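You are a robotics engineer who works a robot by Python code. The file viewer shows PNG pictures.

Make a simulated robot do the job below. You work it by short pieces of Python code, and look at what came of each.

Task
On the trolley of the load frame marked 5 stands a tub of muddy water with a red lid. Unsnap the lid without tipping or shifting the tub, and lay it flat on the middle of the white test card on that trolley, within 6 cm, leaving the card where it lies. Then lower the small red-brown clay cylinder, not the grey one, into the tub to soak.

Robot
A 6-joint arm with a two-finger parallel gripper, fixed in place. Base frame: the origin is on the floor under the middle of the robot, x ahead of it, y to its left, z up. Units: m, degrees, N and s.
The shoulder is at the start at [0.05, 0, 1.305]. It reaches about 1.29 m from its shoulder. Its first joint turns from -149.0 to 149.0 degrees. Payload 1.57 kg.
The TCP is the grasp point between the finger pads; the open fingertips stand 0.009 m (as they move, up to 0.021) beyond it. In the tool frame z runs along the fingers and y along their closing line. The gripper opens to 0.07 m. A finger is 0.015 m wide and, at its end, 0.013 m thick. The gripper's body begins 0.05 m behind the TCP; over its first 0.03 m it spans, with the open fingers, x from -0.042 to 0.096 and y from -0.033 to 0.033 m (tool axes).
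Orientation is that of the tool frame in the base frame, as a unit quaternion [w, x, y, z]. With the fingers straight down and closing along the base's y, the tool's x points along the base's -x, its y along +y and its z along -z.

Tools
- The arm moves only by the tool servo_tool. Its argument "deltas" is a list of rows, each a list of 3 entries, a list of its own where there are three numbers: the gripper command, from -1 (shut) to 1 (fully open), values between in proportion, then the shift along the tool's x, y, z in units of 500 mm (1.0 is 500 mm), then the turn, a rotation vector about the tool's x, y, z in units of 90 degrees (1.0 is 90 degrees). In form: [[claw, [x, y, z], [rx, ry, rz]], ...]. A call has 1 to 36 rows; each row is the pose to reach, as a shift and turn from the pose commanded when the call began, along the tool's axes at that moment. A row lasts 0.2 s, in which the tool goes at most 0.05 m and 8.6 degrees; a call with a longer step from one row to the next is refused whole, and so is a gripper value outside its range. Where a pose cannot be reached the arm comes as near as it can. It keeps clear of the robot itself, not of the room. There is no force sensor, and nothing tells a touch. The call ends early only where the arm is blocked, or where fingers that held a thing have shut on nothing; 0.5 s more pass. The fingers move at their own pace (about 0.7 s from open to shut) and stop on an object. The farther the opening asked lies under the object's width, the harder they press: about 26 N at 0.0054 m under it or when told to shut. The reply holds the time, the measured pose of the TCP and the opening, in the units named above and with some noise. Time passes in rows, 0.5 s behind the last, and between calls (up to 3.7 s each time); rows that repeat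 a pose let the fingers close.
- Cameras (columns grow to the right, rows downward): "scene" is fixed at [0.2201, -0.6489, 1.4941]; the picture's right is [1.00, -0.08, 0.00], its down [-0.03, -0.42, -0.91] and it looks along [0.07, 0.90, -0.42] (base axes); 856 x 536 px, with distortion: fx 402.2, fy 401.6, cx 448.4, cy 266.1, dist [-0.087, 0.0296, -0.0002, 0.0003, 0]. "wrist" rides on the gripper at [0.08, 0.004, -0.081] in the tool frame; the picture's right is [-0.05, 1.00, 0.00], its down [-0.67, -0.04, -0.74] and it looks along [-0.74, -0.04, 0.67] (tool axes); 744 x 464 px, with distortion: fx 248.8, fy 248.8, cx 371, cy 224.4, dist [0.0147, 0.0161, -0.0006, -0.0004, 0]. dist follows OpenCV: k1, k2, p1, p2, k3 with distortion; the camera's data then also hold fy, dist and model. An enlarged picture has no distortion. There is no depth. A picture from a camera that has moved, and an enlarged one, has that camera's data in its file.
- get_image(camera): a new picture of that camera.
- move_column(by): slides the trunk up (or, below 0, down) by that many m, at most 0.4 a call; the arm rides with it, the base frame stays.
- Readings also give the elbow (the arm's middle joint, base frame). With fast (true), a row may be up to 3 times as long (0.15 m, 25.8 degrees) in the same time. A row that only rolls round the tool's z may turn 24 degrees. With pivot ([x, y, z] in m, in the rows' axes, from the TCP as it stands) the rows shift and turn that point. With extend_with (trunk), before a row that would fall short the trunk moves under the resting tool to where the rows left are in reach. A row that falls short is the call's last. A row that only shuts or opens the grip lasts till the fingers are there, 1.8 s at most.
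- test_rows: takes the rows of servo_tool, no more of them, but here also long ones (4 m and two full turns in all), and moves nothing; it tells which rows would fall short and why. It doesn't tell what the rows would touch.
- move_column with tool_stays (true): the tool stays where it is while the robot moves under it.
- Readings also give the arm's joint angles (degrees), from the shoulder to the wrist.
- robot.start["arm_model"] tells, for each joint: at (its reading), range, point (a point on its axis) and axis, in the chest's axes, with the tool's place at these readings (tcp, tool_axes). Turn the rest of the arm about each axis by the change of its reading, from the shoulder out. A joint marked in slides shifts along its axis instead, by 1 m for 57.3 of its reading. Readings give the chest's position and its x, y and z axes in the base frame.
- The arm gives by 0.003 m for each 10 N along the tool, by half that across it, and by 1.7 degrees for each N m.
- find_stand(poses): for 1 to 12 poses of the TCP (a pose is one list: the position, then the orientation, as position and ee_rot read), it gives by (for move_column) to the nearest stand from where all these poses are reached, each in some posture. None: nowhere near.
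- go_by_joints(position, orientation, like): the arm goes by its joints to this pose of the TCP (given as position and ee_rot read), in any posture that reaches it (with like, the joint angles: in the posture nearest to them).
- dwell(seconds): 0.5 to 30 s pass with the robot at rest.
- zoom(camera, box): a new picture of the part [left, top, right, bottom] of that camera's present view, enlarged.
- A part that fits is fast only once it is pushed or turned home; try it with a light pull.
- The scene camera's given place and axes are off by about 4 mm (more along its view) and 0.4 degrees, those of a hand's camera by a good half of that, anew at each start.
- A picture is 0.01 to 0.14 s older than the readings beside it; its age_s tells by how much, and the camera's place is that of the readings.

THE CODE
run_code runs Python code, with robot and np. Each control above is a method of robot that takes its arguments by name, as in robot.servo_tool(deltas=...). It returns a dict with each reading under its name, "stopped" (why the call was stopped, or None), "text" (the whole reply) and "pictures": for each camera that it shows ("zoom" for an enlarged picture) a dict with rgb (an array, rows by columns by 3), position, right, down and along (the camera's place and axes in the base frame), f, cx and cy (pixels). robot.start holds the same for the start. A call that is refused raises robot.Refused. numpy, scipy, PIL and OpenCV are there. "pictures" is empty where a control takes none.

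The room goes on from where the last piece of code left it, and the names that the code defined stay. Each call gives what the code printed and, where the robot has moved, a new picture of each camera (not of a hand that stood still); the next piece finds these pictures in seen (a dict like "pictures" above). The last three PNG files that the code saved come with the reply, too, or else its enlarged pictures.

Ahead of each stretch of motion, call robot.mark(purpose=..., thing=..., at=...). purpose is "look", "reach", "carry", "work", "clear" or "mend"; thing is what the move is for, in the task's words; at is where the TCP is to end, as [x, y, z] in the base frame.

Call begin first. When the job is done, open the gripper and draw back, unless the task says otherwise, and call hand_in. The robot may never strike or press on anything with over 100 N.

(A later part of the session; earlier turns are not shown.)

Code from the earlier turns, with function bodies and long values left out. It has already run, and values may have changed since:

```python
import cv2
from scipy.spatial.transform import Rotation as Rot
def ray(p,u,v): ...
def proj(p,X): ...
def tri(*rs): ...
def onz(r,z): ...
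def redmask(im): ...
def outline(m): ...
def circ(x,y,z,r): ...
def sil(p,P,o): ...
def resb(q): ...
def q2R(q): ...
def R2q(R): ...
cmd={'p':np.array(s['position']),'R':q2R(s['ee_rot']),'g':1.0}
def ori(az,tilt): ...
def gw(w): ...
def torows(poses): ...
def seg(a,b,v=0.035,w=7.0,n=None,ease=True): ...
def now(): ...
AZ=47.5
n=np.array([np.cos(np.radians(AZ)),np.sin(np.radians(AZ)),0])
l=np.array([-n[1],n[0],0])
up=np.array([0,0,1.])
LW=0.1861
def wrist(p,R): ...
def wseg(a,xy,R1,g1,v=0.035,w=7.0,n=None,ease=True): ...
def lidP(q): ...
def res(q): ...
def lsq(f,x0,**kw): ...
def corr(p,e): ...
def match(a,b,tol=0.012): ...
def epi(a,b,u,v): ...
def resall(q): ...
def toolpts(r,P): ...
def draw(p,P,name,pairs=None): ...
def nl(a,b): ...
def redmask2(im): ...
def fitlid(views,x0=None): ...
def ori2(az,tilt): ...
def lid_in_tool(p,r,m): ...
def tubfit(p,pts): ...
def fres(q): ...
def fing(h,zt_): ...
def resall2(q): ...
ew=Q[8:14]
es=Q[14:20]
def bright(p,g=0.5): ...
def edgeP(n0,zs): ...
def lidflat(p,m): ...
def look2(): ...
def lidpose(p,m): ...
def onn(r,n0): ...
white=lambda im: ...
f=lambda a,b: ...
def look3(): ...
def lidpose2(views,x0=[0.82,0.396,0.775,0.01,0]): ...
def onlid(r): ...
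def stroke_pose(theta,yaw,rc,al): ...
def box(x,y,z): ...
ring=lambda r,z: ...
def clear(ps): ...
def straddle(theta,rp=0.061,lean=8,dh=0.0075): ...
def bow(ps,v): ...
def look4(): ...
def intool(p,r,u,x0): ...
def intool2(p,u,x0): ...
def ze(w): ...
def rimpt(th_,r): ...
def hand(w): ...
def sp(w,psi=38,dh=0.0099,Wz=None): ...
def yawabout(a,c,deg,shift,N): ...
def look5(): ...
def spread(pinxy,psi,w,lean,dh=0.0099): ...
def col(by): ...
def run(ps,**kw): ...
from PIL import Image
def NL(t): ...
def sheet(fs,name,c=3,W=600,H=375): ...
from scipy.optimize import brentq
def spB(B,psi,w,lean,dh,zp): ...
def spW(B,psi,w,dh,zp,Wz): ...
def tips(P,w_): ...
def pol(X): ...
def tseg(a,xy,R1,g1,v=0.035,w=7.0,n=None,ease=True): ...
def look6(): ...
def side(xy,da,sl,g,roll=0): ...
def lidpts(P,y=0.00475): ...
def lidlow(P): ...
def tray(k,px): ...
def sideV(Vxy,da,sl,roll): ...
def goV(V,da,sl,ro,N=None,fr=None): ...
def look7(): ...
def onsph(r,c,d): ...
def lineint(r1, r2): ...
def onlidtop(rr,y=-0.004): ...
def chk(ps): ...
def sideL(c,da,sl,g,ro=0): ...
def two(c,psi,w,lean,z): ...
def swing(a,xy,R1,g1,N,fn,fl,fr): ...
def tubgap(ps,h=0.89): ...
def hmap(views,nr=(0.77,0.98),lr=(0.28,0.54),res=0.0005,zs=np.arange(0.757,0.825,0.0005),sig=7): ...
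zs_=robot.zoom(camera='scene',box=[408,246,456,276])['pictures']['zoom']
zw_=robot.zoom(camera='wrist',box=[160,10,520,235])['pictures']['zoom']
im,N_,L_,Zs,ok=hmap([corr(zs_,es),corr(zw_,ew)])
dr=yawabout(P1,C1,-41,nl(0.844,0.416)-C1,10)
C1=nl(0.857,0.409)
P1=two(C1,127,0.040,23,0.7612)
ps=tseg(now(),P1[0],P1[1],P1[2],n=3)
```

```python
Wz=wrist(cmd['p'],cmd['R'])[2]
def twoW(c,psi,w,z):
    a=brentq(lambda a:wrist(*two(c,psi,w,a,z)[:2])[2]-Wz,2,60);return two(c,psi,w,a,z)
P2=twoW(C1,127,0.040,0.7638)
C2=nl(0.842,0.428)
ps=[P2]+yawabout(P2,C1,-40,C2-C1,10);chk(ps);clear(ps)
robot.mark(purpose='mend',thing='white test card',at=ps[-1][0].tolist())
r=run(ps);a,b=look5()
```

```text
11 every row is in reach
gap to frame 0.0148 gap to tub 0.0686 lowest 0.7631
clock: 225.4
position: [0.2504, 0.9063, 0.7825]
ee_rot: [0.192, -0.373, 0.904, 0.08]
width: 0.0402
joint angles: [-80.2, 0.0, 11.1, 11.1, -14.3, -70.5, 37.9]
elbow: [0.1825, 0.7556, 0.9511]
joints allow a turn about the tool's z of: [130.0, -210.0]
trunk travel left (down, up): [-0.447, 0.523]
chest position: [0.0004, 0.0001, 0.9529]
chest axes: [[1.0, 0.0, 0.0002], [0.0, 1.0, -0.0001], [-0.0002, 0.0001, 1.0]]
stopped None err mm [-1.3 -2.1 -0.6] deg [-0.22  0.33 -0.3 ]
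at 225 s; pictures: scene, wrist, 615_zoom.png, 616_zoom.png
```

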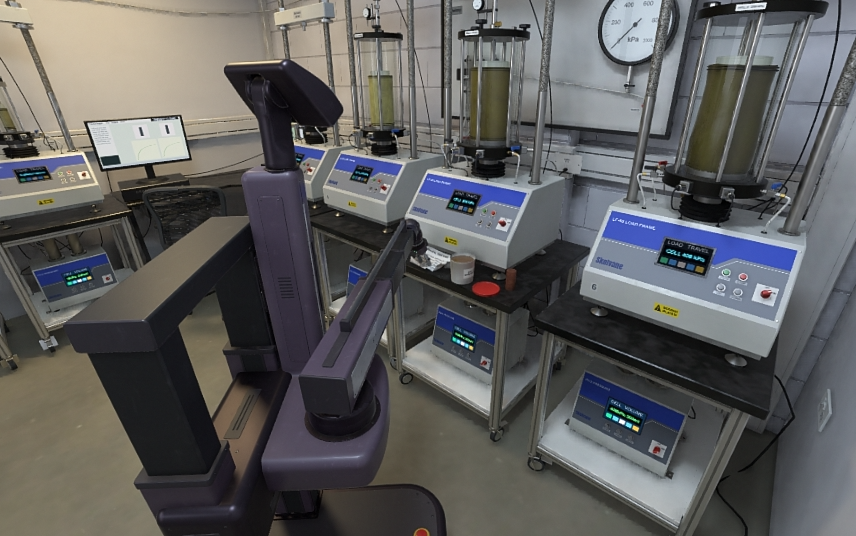

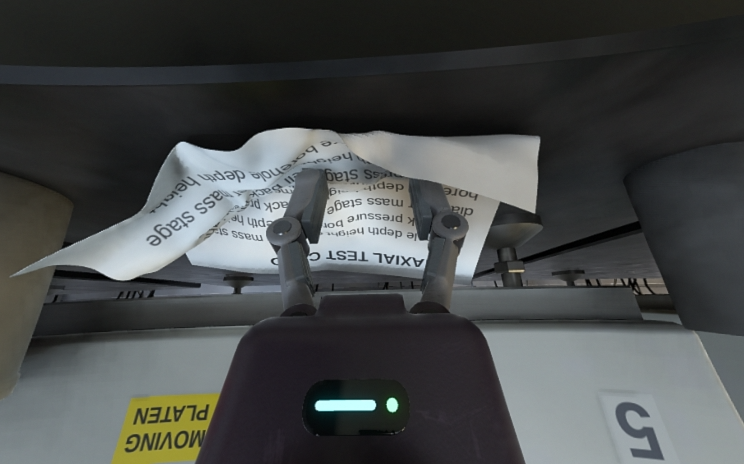

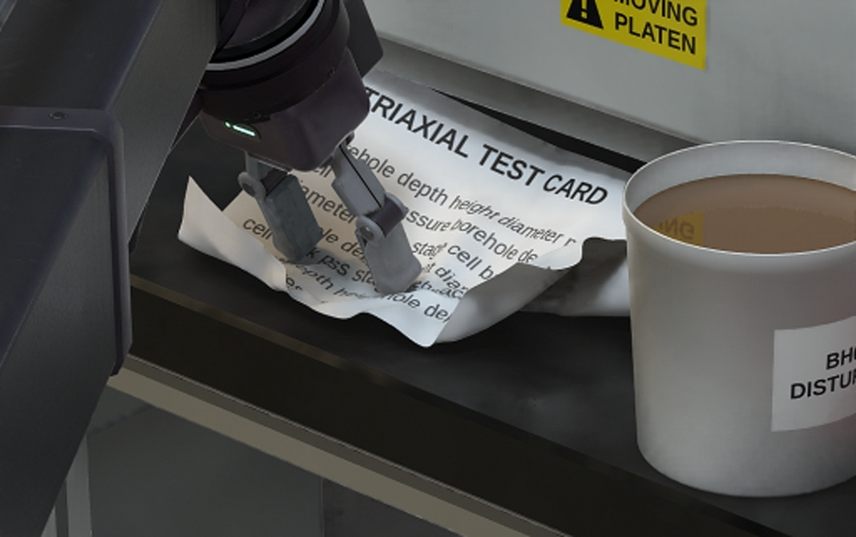

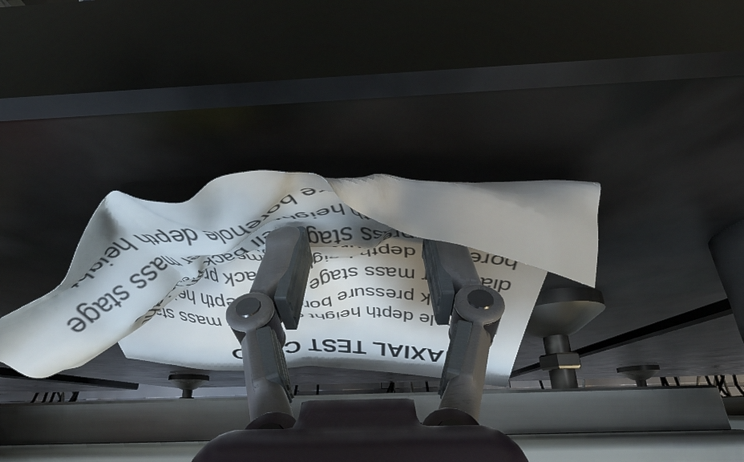

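```python
robot.mark(purpose='mend',thing='white test card',at=(cmd['p']+up*0.07).tolist())
r=col(0.07);Wz+=0.07
def lookc():
    return robot.zoom(camera='scene',box=[402,246,458,281])['pictures']['zoom'],robot.zoom(camera='wrist',box=[130,0,550,260])['pictures']['zoom']
zs_,zw_=lookc()
```

```text
clock: 226.8
position: [0.2503, 0.9087, 0.8516]
ee_rot: [0.194, -0.37, 0.905, 0.081]
width: 0.0402
joint angles: [-80.3, 0.0, 11.1, 11.1, -14.7, -70.5, 38.4]
elbow: [0.1773, 0.7562, 1.0218]
trunk travel left (down, up): [-0.517, 0.453]
chest position: [-0.0009, -0.0, 1.0211]
chest axes: [[1.0, 0.0, 0.0001], [0.0, 1.0, -0.0001], [-0.0001, 0.0001, 1.0]]
stopped None err mm [-1.4  0.3 -1.5]
at 227 s; pictures: scene, wrist, 619_zoom.png, 620_zoom.png
```

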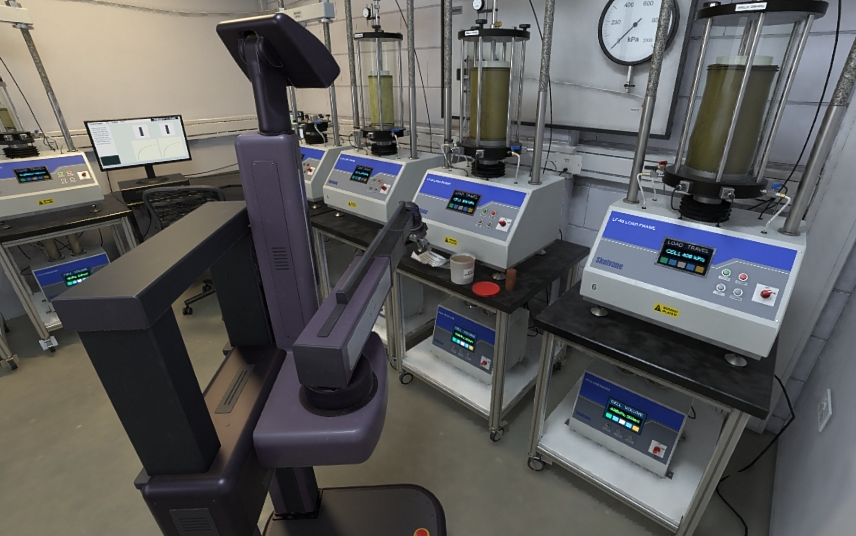

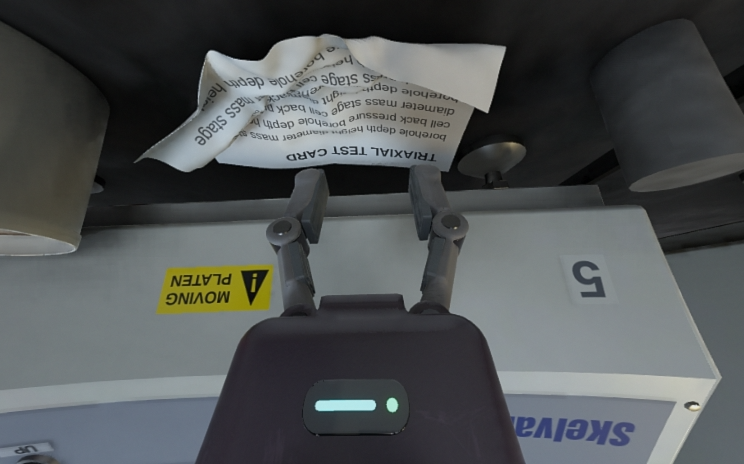

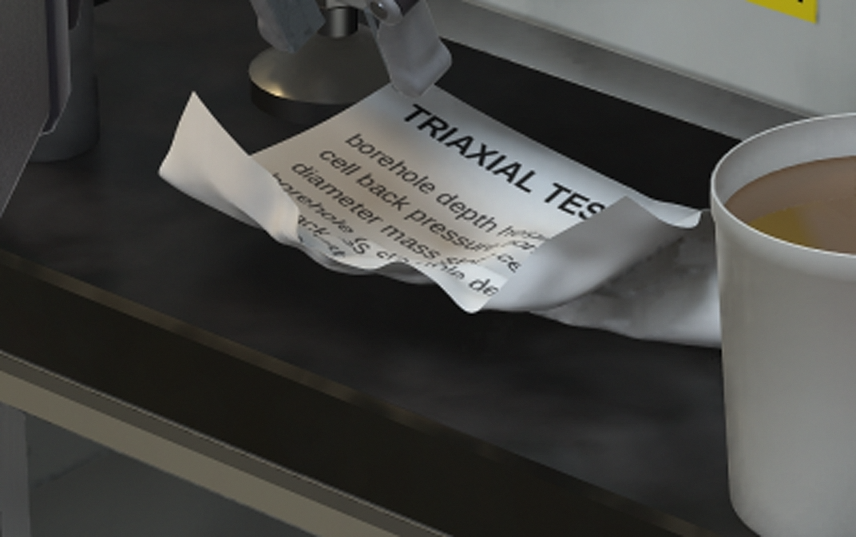

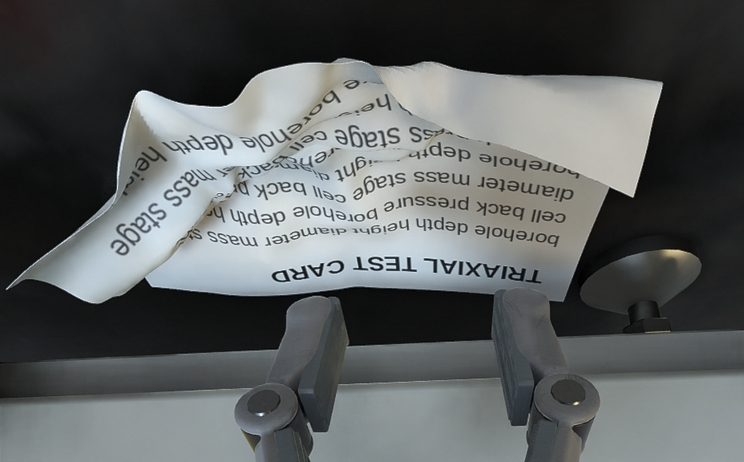

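```python
A=corr(zs_,es);B=corr(zw_,ew)
def lm(L):
    for nm,pa,pb,xy in L:
        X,e=tri(ray(A,*pa),ray(B,*pb));print(nm,NL(X),np.round(e[0],4),'orig',np.round([0.793+xy[1]/1000,0.502-xy[0]/1000],3))
lm([('T',(409,106),(542,280),(14,136)),('FL',(194,92),(635,199),(0,0)),('Lfold',(159,174),(662,82),(0,25)),('s3',(471,313),(140,91),(140,0)),('flap',(628,197),(7,290),(210,0)),('b1',(349,135),(557,241),(12,112)),('d3',(294,170),(573,190),(12,84)),('hump',(696,226),(95,303),(210,37))])
Ru=lambda da,sl:ori2(AZ+da,sl)*Rot.from_rotvec([0,0,-90],degrees=True)
def swing2(a,xy,R1,g1,roll,N,fn,fl,fr,fq):
    out=swing(a,xy,R1,g1,N,fn,fl,fr);e=lambda t,r:(lambda s:0.35*s+0.65*(3*s*s-2*s**3))(np.clip((t-r[0])/(r[1]-r[0]),0,1))
    return [(p,R*Rot.from_rotvec([0,0,roll*e((i+1)/N,fq)],degrees=True),g) for i,(p,R,g) in enumerate(out)]
def steps(ps):
    q=[now()]+list(ps);return max(np.linalg.norm(b_[0]-a_[0]) for a_,b_ in zip(q,q[1:])).round(4),max(np.degrees((a_[1].inv()*b_[1]).magnitude()) for a_,b_ in zip(q,q[1:])).round(1)
ps=swing2(now(),nl(0.826,0.425),ori2(AZ,1),gw(0.012),-90,30,(0,1),(0,1),(0,0.8),(0.25,1));print(steps(ps));chk(ps);clear(ps);print(tubgap(ps))
```

```text
T [0.9279 0.4813 0.7805] 0.0005 orig [0.929 0.488]
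FL [0.8375 0.4883 0.8137] 0.0012 orig [0.793 0.502]
Lfold [0.829  0.4965 0.7864] 0.0006 orig [0.818 0.502]
s3 [0.8177 0.3625 0.7836] 0.0006 orig [0.793 0.362]
flap [0.8355 0.3183 0.8273] 0.001 orig [0.793 0.292]
b1 [0.9021 0.4839 0.7784] 0.0005 orig [0.905 0.49 ]
d3 [0.8787 0.4861 0.7738] 0.0005 orig [0.877 0.49 ]
hump [0.8649 0.3153 0.8114] 0.0036 orig [0.83  0.292]
(np.float64(0.0109), np.float64(9.9))
30 would fall short: row 29 (row 29: the arm can't take that pose from this posture; short by 0.002 m and 344.0 degrees; another posture of the arm reaches the last pose; with extend_with the robot looks for a place from which the rows are in reach)
Traceback (most recent call last):
  File "code160", line 12, in <module>
    ps=swing2(now(),nl(0.826,0.425),ori2(AZ,1),gw(0.012),-90,30,(0,1),(0,1),(0,0.8),(0.25,1));print(steps(ps));chk(ps);clear(ps);print(tubgap(ps))
                                                                                                               ~~~^^^^
  File "code132", line 2, in chk
    t=robot.test_rows(deltas=torows(ps))['text'];print(len(ps),t);assert 'every row' in t
                                                                         ^^^^^^^^^^^^^^^^
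AssertionError
at 227 s; pictures: scene, wrist
```

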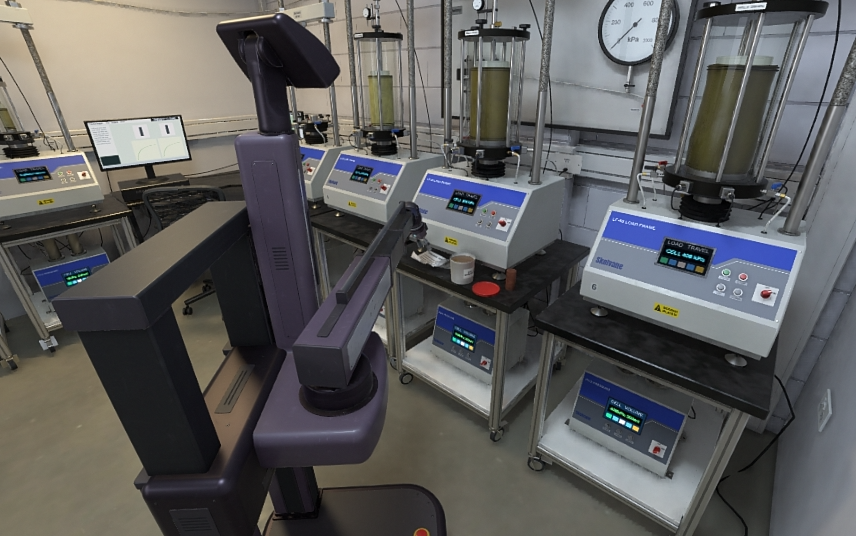

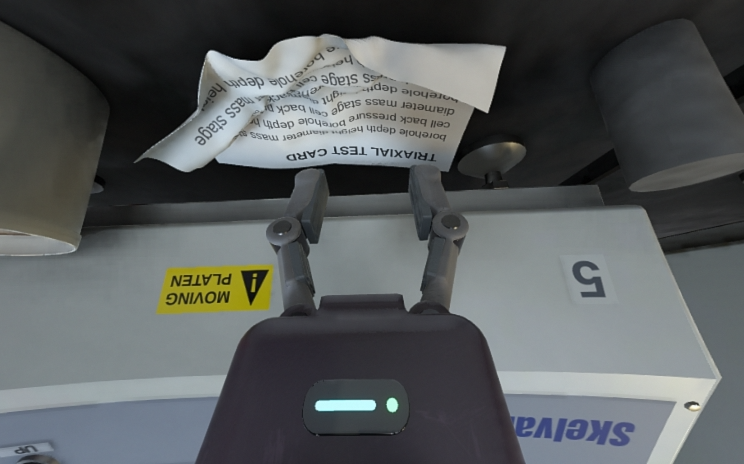

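```python
ps=swing2(now(),nl(0.826,0.418),ori2(AZ,1),gw(0.012),-90,30,(0,1),(0,1),(0,0.95),(0.1,1));print(steps(ps));clear(ps);print(tubgap(ps))
if steps(ps)[1]>8.4:
    ps=swing2(now(),nl(0.826,0.418),ori2(AZ,1),gw(0.012),-90,33,(0,1),(0,1),(0,0.95),(0.1,1));print(steps(ps))
def torows(poses):
    rows=[];prev=np.zeros(3)
    for p,R,g in poses:
        v=(cmd['R'].inv()*R).as_rotvec(degrees=True);m=np.linalg.norm(v)
        if m>1e-6:
            v2=v*(m-360)/m
            if np.linalg.norm(v2-prev)<np.linalg.norm(v-prev): v=v2
        prev=v;rows.append([float(g),(cmd['R'].inv().apply(p-cmd['p'])/0.5).tolist(),(v/90).tolist()])
    return rows
chk(ps);print([np.round(R.apply([1,0,0])@np.c_[n,l,up],2).tolist() for p,R,g in ps[::4]])
```

```text
(np.float64(0.0092), np.float64(8.8))
gap to frame 0.0291 gap to tub 0.1146 lowest 0.8334
0.1143
(np.float64(0.0084), np.float64(8.0))
33 every row is in reach
[[-0.91, 0.03, -0.42], [-0.87, -0.14, -0.48], [-0.75, -0.48, -0.46], [-0.51, -0.82, -0.27], [-0.22, -0.97, 0.12], [-0.01, -0.83, 0.55], [0.07, -0.51, 0.86], [0.04, -0.18, 0.98], [0.02, -0.0, 1.0]]
at 227 s; pictures: scene, wrist
```

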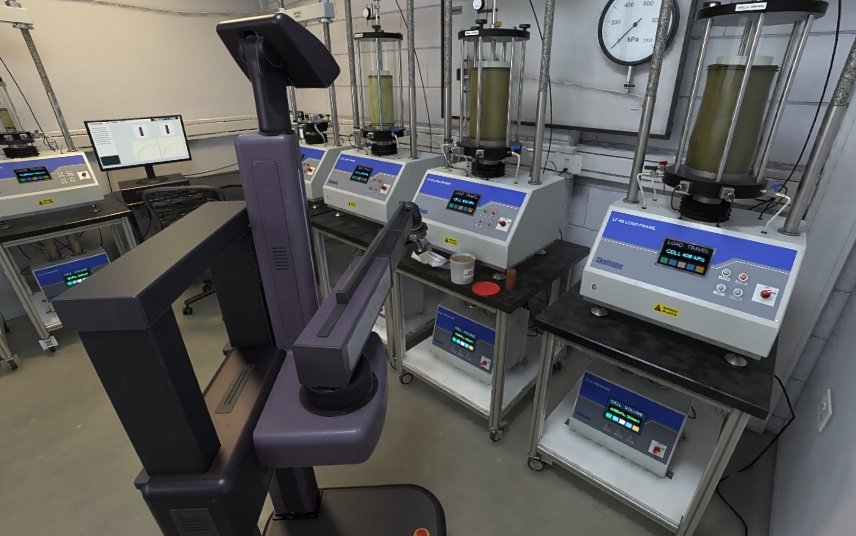

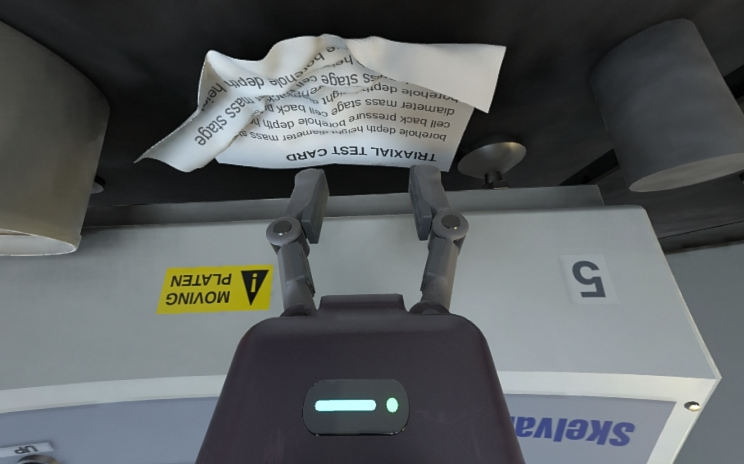

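```python
robot.mark(purpose='mend',thing='white test card',at=(nl(0.826,0.418)+up*0.77).tolist())
r=run(ps);d=0.815-cmd['p'][2];r=col(d);Wz=wrist(cmd['p'],cmd['R'])[2]
def lookd(): return robot.zoom(camera='scene',box=[398,246,464,288])['pictures']['zoom'],robot.zoom(camera='wrist',box=[130,0,610,300])['pictures']['zoom']
zs_,zw_=lookd()
```

```text
clock: 233.9
position: [0.2502, 0.8905, 1.0185]
ee_rot: [-0.282, 0.654, 0.289, 0.64]
width: 0.0129
joint angles: [-84.4, 0.0, 7.9, 7.9, -87.8, -36.8, -91.8]
elbow: [0.1143, 0.6554, 1.0216]
joints allow a turn about the tool's z of: [260.0, -80.0]
trunk travel left (down, up): [-0.517, 0.453]
chest position: [-0.0009, -0.0, 1.0216]
chest axes: [[1.0, 0.0, 0.0002], [0.0, 1.0, -0.0001], [-0.0002, 0.0001, 1.0]]
stopped None err mm [ 0.3 -0.9 -0.9] deg [ 0.12 -0.27 -0.06]
clock: 236.7
position: [0.2481, 0.8896, 0.8129]
ee_rot: [-0.282, 0.654, 0.288, 0.64]
width: 0.0129
joint angles: [-84.4, 0.0, 7.9, 7.9, -88.0, -36.8, -91.5]
elbow: [0.1119, 0.6569, 0.817]
trunk travel left (down, up): [-0.312, 0.658]
chest position: [-0.0006, 0.0004, 0.8169]
chest axes: [[1.0, 0.0, 0.0002], [0.0, 1.0, -0.0001], [-0.0002, 0.0001, 1.0]]
stopped None err mm [-1.8 -1.8 -2.1]
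at 237 s; pictures: scene, wrist, 628_zoom.png, 629_zoom.png
```

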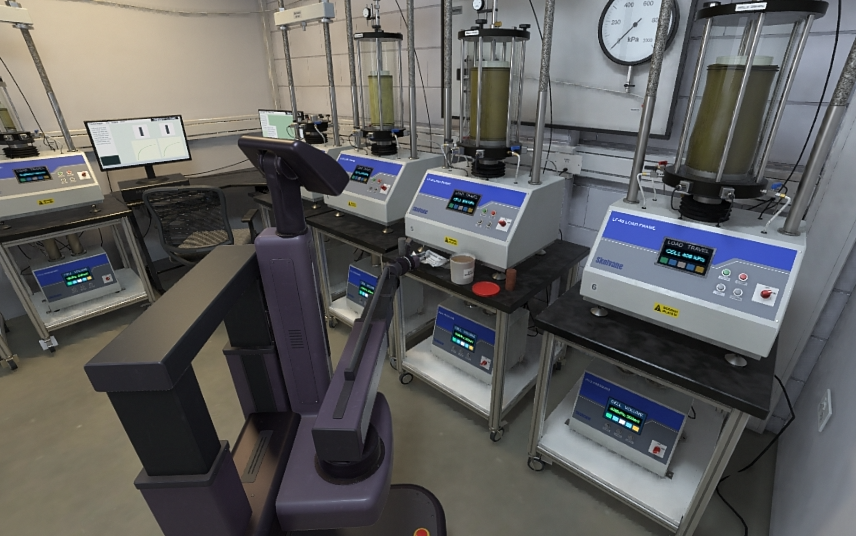

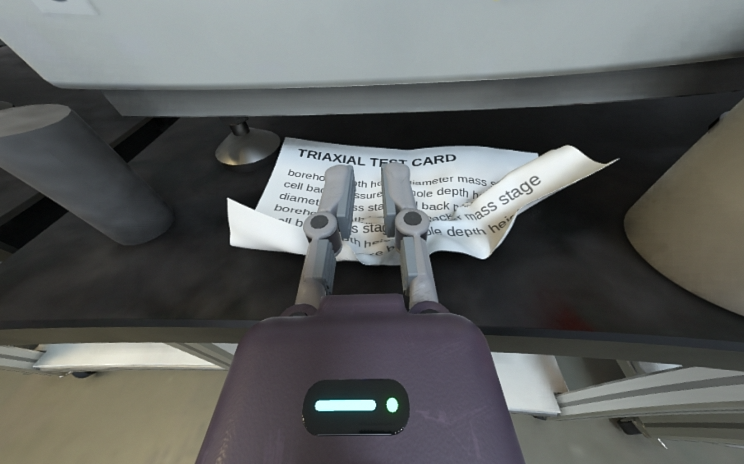

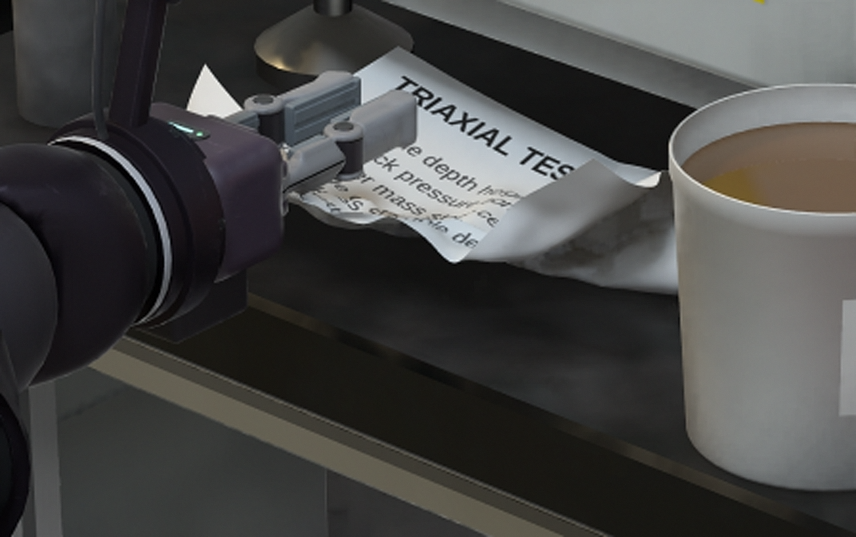

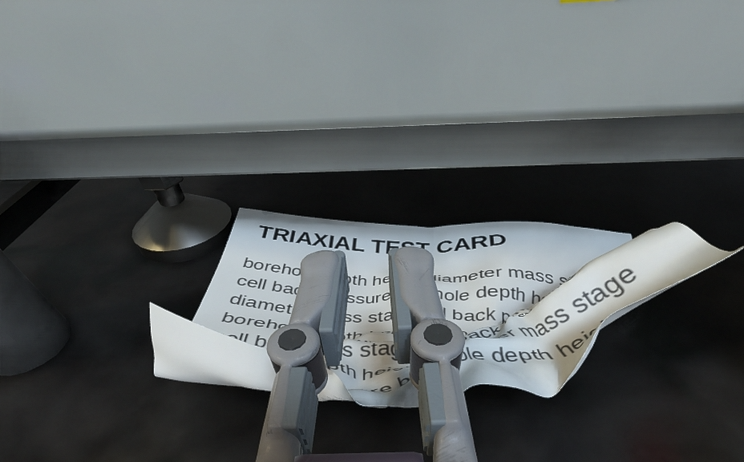

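```python
def bar(nn,ll,sl,w,da=0):
    R=Ru(da,sl);return nl(nn,ll)+up*(Wz+R.apply([0,0,LW])[2]),R,gw(w)
ps=[bar(0.828,0.411,1,0.012),bar(0.830,0.403,1,0.012)];chk(ps)
r=run(ps);r=col(0.7745-cmd['p'][2]);Wz=wrist(cmd['p'],cmd['R'])[2];zs_,zw_=lookd()
```

```text
2 every row is in reach
clock: 237.4
position: [0.2616, 0.8829, 0.8119]
ee_rot: [-0.282, 0.654, 0.288, 0.64]
width: 0.0129
joint angles: [-83.4, 0.0, 7.8, 7.8, -87.9, -35.7, -91.7]
elbow: [0.1256, 0.6467, 0.816]
joints allow a turn about the tool's z of: [260.0, -80.0]
trunk travel left (down, up): [-0.312, 0.658]
chest position: [-0.0005, 0.0004, 0.8169]
chest axes: [[1.0, 0.0, 0.0002], [0.0, 1.0, -0.0001], [-0.0002, 0.0001, 1.0]]
stopped None err mm [-2.  -1.3 -3.1] deg [ 0.05 -0.23  0.01]
clock: 238.7
position: [0.2621, 0.8845, 0.7729]
ee_rot: [-0.282, 0.654, 0.287, 0.641]
width: 0.0082
joint angles: [-83.4, 0.0, 7.8, 7.8, -87.9, -35.8, -91.7]
elbow: [0.1234, 0.6457, 0.7774]
trunk travel left (down, up): [-0.272, 0.698]
chest position: [-0.0001, 0.0009, 0.7766]
chest axes: [[1.0, 0.0, 0.0002], [0.0, 1.0, 0.0], [-0.0002, 0.0, 1.0]]
stopped None err mm [-1.5  0.3 -1.6]
at 239 s; pictures: scene, wrist, 634_zoom.png, 635_zoom.png
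```

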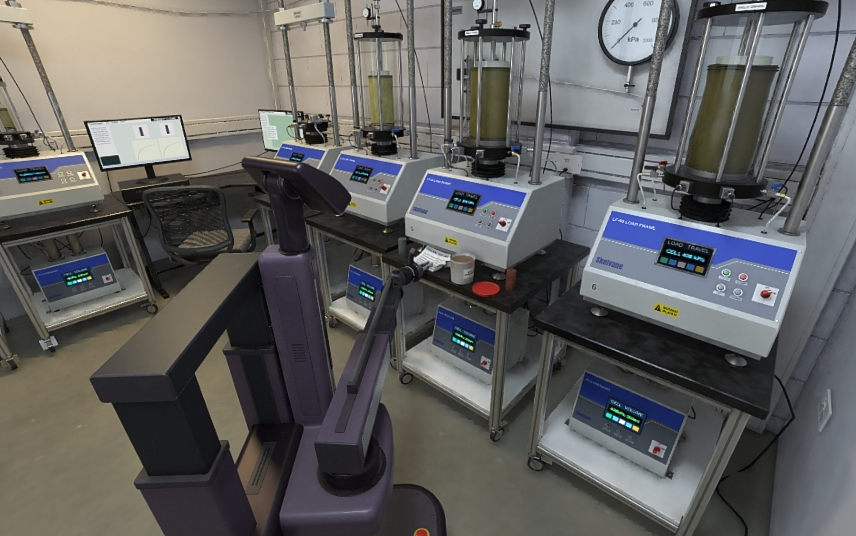

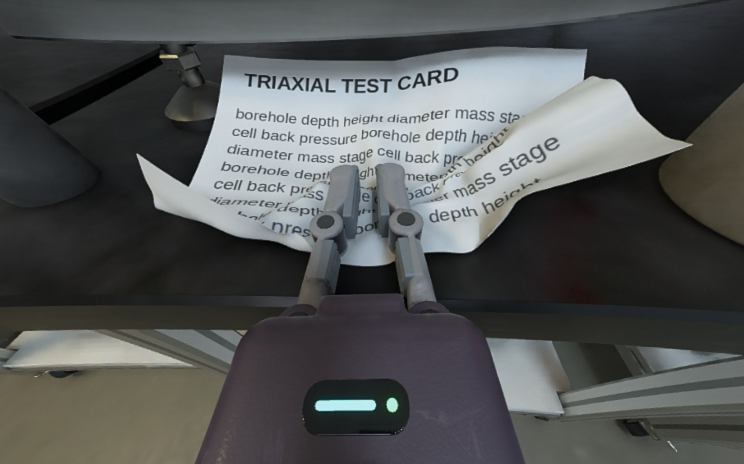

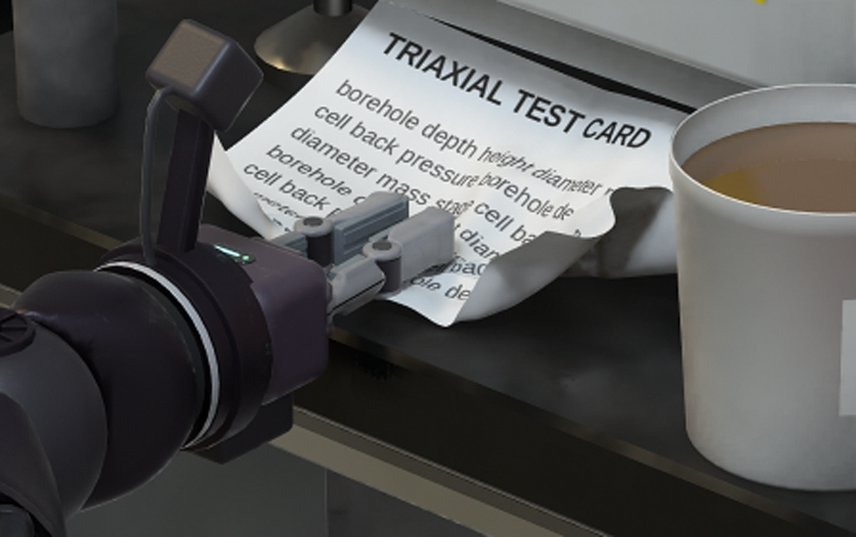

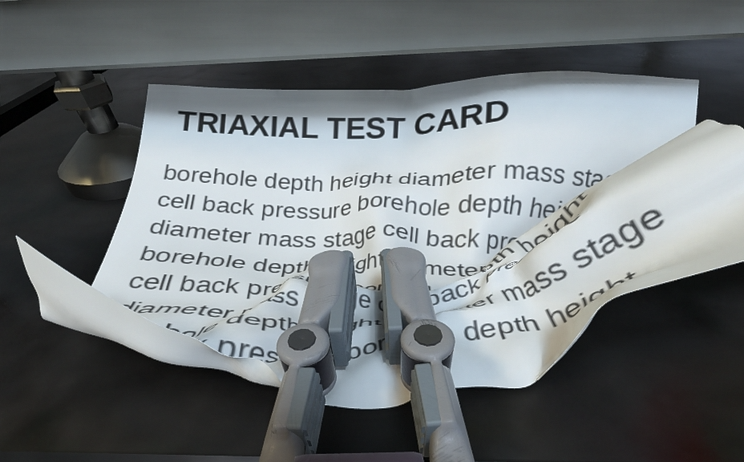

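```python
ps=[bar(0.830,0.403,1.2,w_) for w_ in (0.018,0.025,0.032,0.040)];chk(ps)
robot.mark(purpose='mend',thing='white test card',at=ps[-1][0].tolist())
r=run(ps);zs_,zw_=lookd()
```

```text
4 every row is in reach
clock: 240.1
position: [0.2625, 0.8845, 0.7729]
ee_rot: [-0.283, 0.653, 0.29, 0.64]
width: 0.0395
joint angles: [-83.3, 0.0, 7.8, 7.8, -87.9, -35.7, -91.8]
elbow: [0.1268, 0.6491, 0.775]
joints allow a turn about the tool's z of: [260.0, -80.0]
trunk travel left (down, up): [-0.272, 0.698]
chest position: [-0.0001, 0.0009, 0.7766]
chest axes: [[1.0, 0.0, 0.0002], [0.0, 1.0, 0.0], [-0.0002, 0.0, 1.0]]
stopped None err mm [-1.1  0.3 -1. ] deg [ 0.3   0.01 -0.1 ]
at 240 s; pictures: scene, wrist, 639_zoom.png, 640_zoom.png
```

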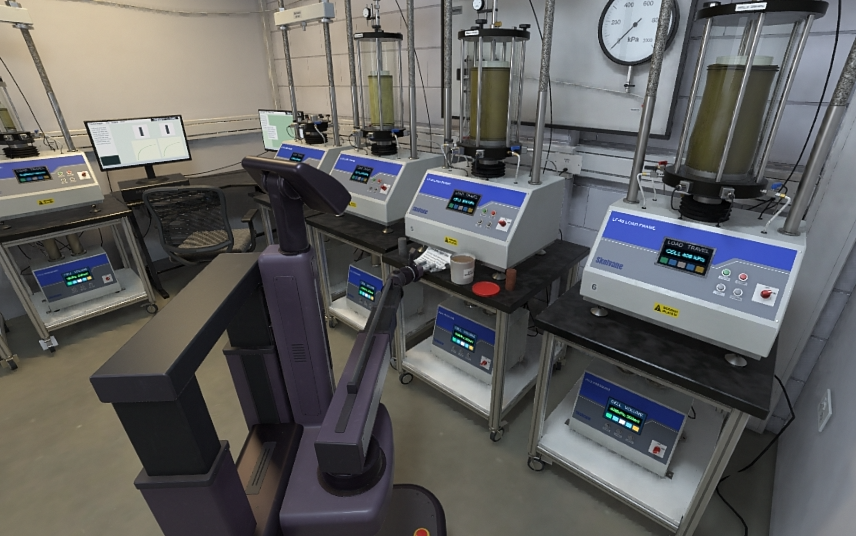

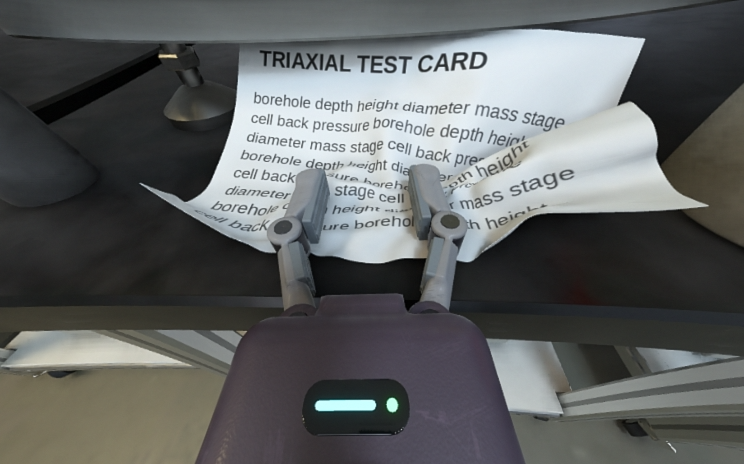

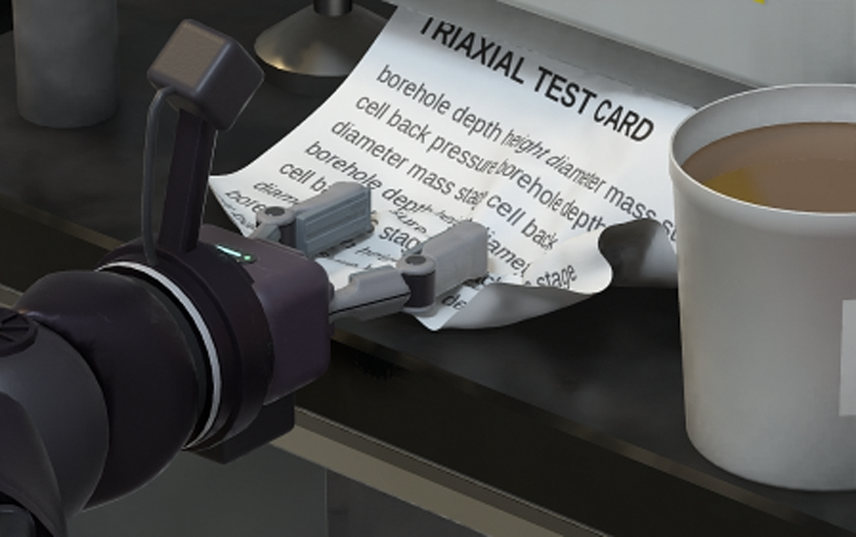

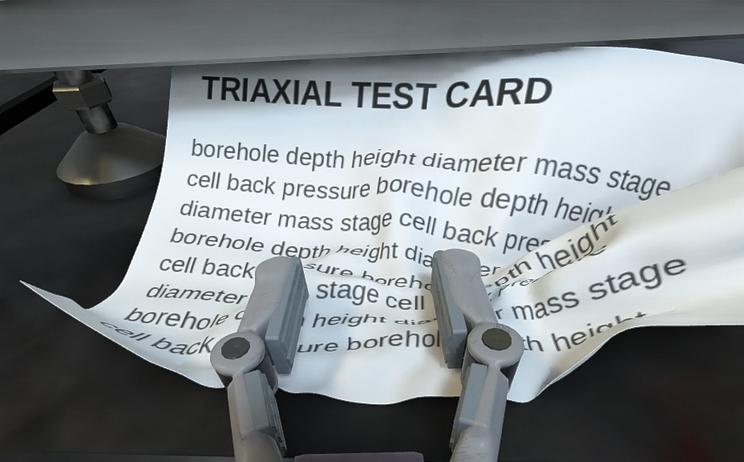

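```python
ps=[bar(0.830,0.403,1.4,0.047),bar(0.830,0.403,1.7,0.054),bar(0.830,0.403,2.0,0.060),bar(0.829,0.403,2.1,0.060),bar(0.824,0.404,2.1,0.060),bar(0.819,0.405,2.1,0.060),bar(0.816,0.406,2.1,0.060)];chk(ps)
robot.mark(purpose='mend',thing='white test card',at=ps[-1][0].tolist())
r=run(ps);z0=robot.zoom(camera='wrist',box=[90,0,720,393])['pictures']['zoom']
ps=[bar(0.816,0.406,-0.5,0.060),bar(0.818,0.406,-4,0.055),bar(0.823,0.406,-7,0.04),bar(0.827,0.406,-7.5,0.025)];chk(ps)
r=run(ps)
def lookd(): return robot.zoom(camera='scene',box=[398,246,464,288])['pictures']['zoom'],robot.zoom(camera='wrist',box=[70,0,700,393])['pictures']['zoom']
zs_,zw_=lookd()
```

```text
7 every row is in reach
clock: 241.9
position: [0.2515, 0.8754, 0.7697]
ee_rot: [-0.282, 0.659, 0.29, 0.634]
width: 0.0593
joint angles: [-84.1, 0.0, 7.5, 7.5, -86.4, -36.5, -92.6]
elbow: [0.1157, 0.6392, 0.7777]
joints allow a turn about the tool's z of: [260.0, -80.0]
trunk travel left (down, up): [-0.272, 0.698]
chest position: [-0.0001, 0.0009, 0.7766]
chest axes: [[1.0, 0.0, 0.0003], [0.0, 1.0, 0.0001], [-0.0003, -0.0001, 1.0]]
stopped None err mm [-0.4 -0.5 -1.2] deg [ 0.23 -0.02  0.22]
4 every row is in reach
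clock: 243.1
position: [0.258, 0.8837, 0.8002]
ee_rot: [-0.305, 0.604, 0.266, 0.686]
width: 0.0253
joint angles: [-83.6, 0.0, 7.8, 7.8, -102.3, -36.6, -79.8]
elbow: [0.1212, 0.6496, 0.7789]
joints allow a turn about the tool's z of: [250.0, -90.0]
trunk travel left (down, up): [-0.272, 0.698]
chest position: [-0.0001, 0.0009, 0.7771]
chest axes: [[1.0, 0.0, 0.0002], [0.0, 1.0, 0.0], [-0.0002, 0.0, 1.0]]
stopped None err mm [-1.4 -0.3 -1.8] deg [ 0.24 -0.14  0.23]
at 243 s; pictures: scene, wrist, 644_zoom.png, 647_zoom.png, 648_zoom.png
```

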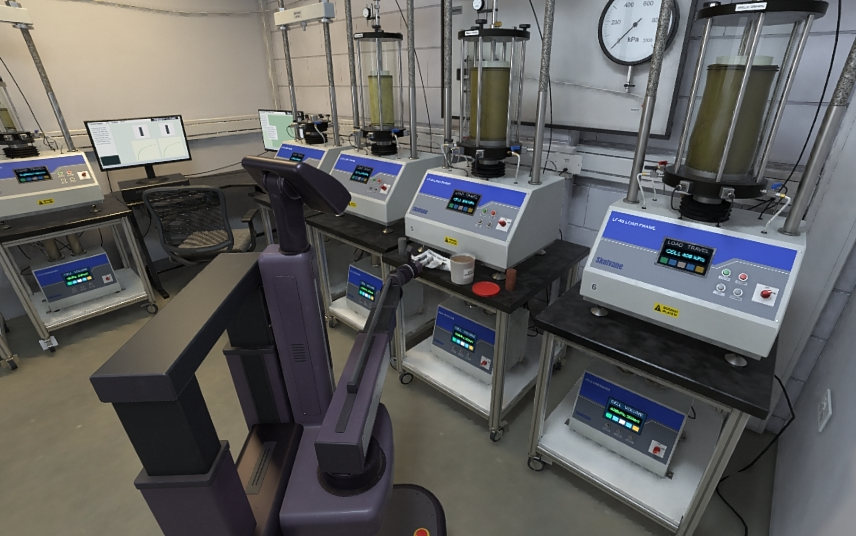

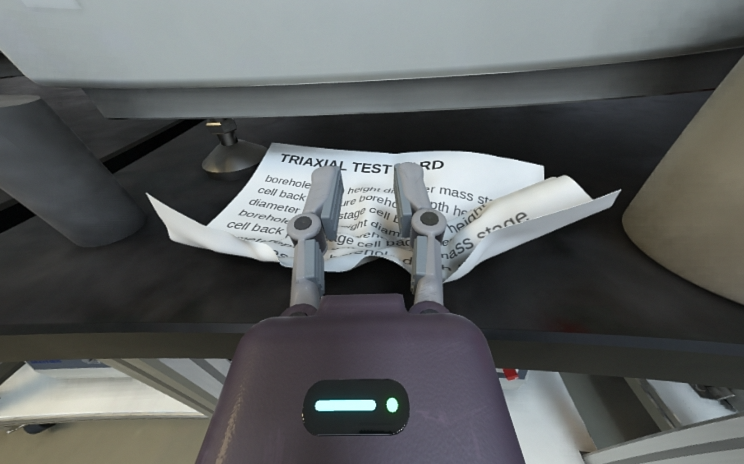

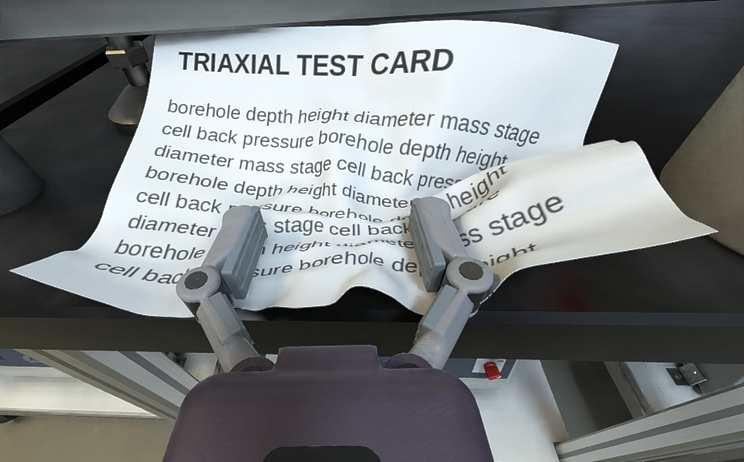

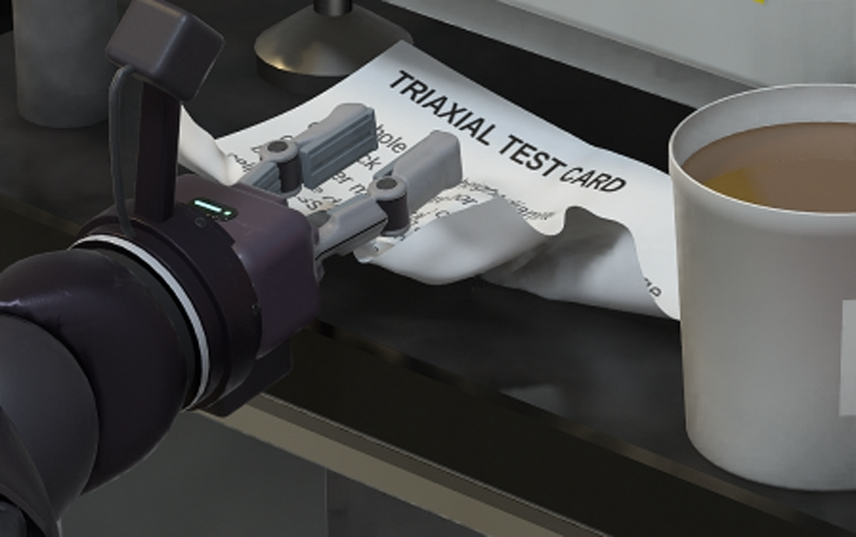

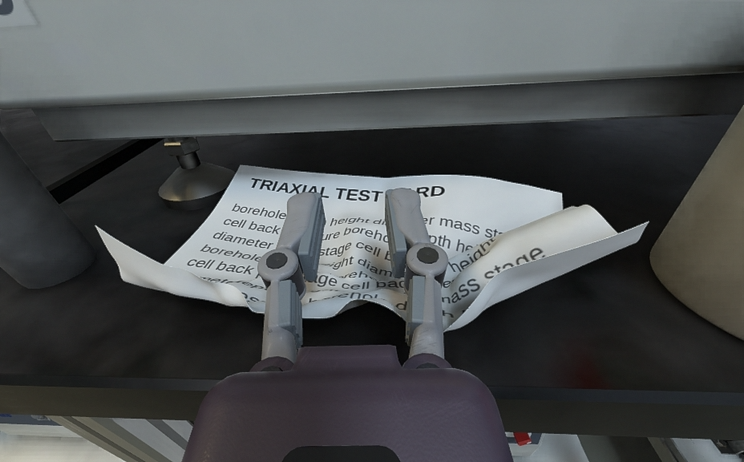

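```python
z1=robot.zoom(camera='wrist',box=[130,130,390,292])['pictures']['zoom'];z2=robot.zoom(camera='wrist',box=[370,130,630,292])['pictures']['zoom']
Image.fromarray(np.concatenate([z1['rgb'],z2['rgb']],1)).save('a.png')
A=corr(zs_,es);B=corr(zw_,ew)
lm([('T',(396,73),(251,179),(14,136)),('BL',(406,41),(240,165),(0,148)),('D',(620,187),(443,189),(142,133)),('flap',(497,196),(649,221),(210,0)),('s3',(357,260),(450,331),(140,0))])
z3=robot.zoom(camera='scene',box=[412,246,456,274])['pictures']['zoom'];Image.fromarray(z3['rgb']).resize((1284,805),Image.BICUBIC).save('b.png')
```

```text
T [0.9265 0.4813 0.7819] 0.0004 orig [0.929 0.488]
BL [0.9486 0.4955 0.7832] 0.0003 orig [0.941 0.502]
D [0.8989 0.3587 0.7823] 0.0004 orig [0.926 0.36 ]
flap [0.8025 0.3323 0.8208] 0.0005 orig [0.793 0.292]
s3 [0.7912 0.3803 0.7898] 0.0013 orig [0.793 0.362]
at 243 s; pictures: a.png, b.png
```

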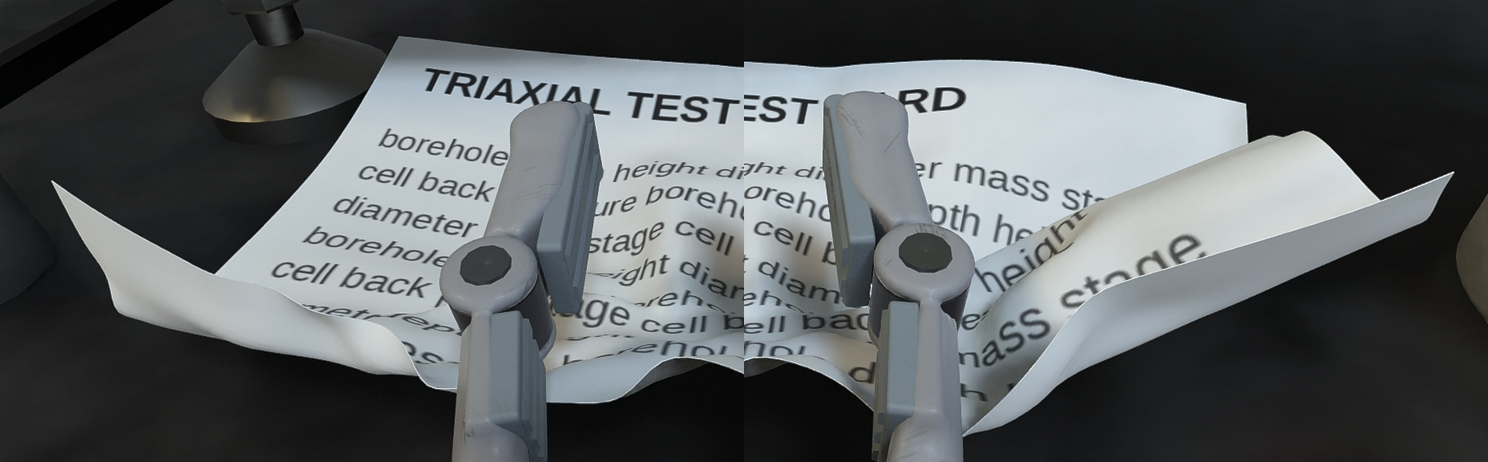

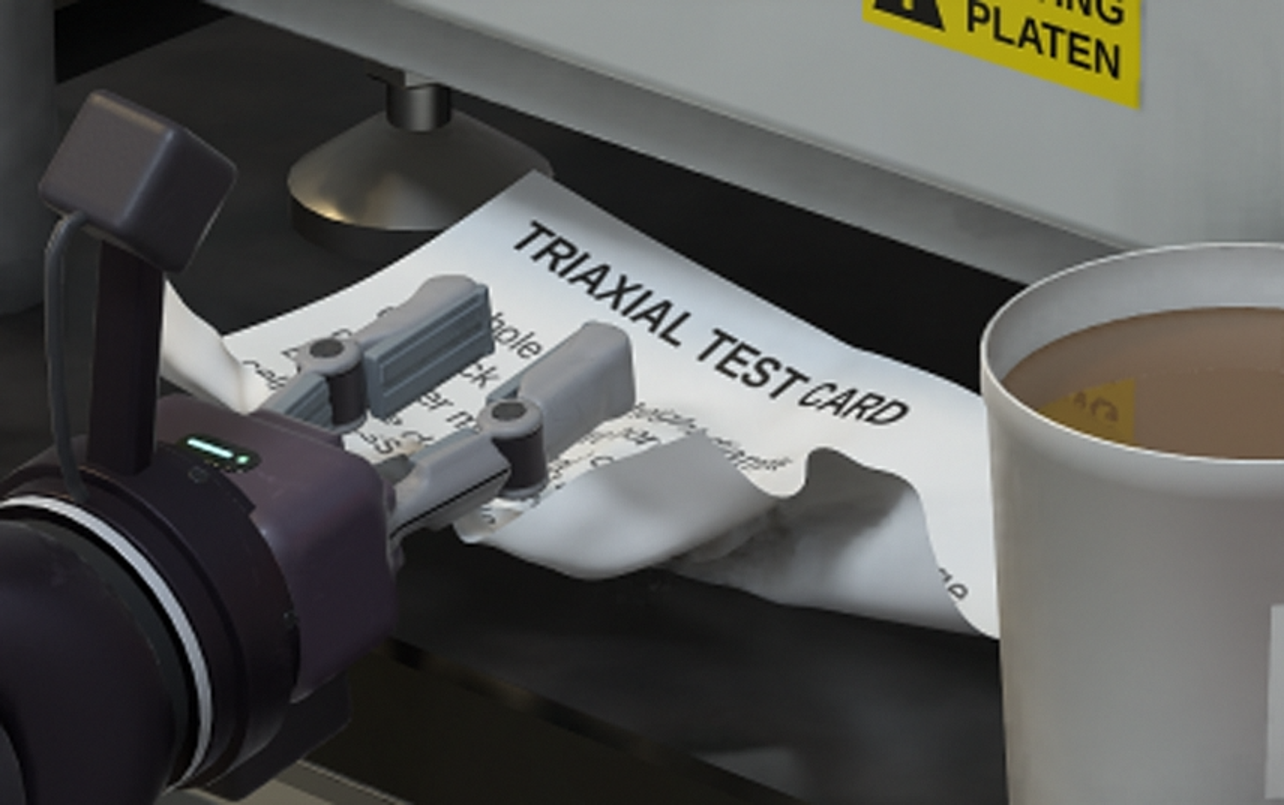

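```python
ps=[bar(0.820,0.409,-7,0.02,-3),bar(0.813,0.411,-5.5,0.016,-6),bar(0.812,0.412,-3,0.016,-7),bar(0.812,0.412,-0.8,0.016,-7),bar(0.812,0.412,0.7,0.016,-7)]
N=6
for i in range(1,N+1):
    t=i/N;t=0.5*t+0.5*(3*t*t-2*t**3);ps.append(bar(0.812+0.018*t,0.412-0.013*t,0.7,0.016,-7+11*t))
chk(ps);P=np.concatenate([p+R.apply(hand(0.016)) for p,R,g in ps]);print((P[P[:,2]<0.763]@n).max());assert (P[P[:,2]<0.763]@n).max()<0.784
robot.mark(purpose='mend',thing='white test card',at=ps[-1][0].tolist())
r=run(ps);zs_,zw_=lookd()
```

```text
11 every row is in reach
0.7819047128360733
clock: 246.0
position: [0.2654, 0.8818, 0.7741]
ee_rot: [-0.306, 0.641, 0.308, 0.633]
width: 0.0166
joint angles: [-82.3, 0.0, 7.5, 7.5, -88.7, -30.9, -91.0]
elbow: [0.1364, 0.6367, 0.7733]
joints allow a turn about the tool's z of: [260.0, -80.0]
trunk travel left (down, up): [-0.272, 0.698]
chest position: [0.0005, 0.0001, 0.7756]
chest axes: [[1.0, 0.0, 0.0002], [0.0, 1.0, -0.0001], [-0.0002, 0.0001, 1.0]]
stopped None err mm [-1.2  0.3 -1.4] deg [-0.04  0.05  0.14]
at 246 s; pictures: scene, wrist, 655_zoom.png, 656_zoom.png
```

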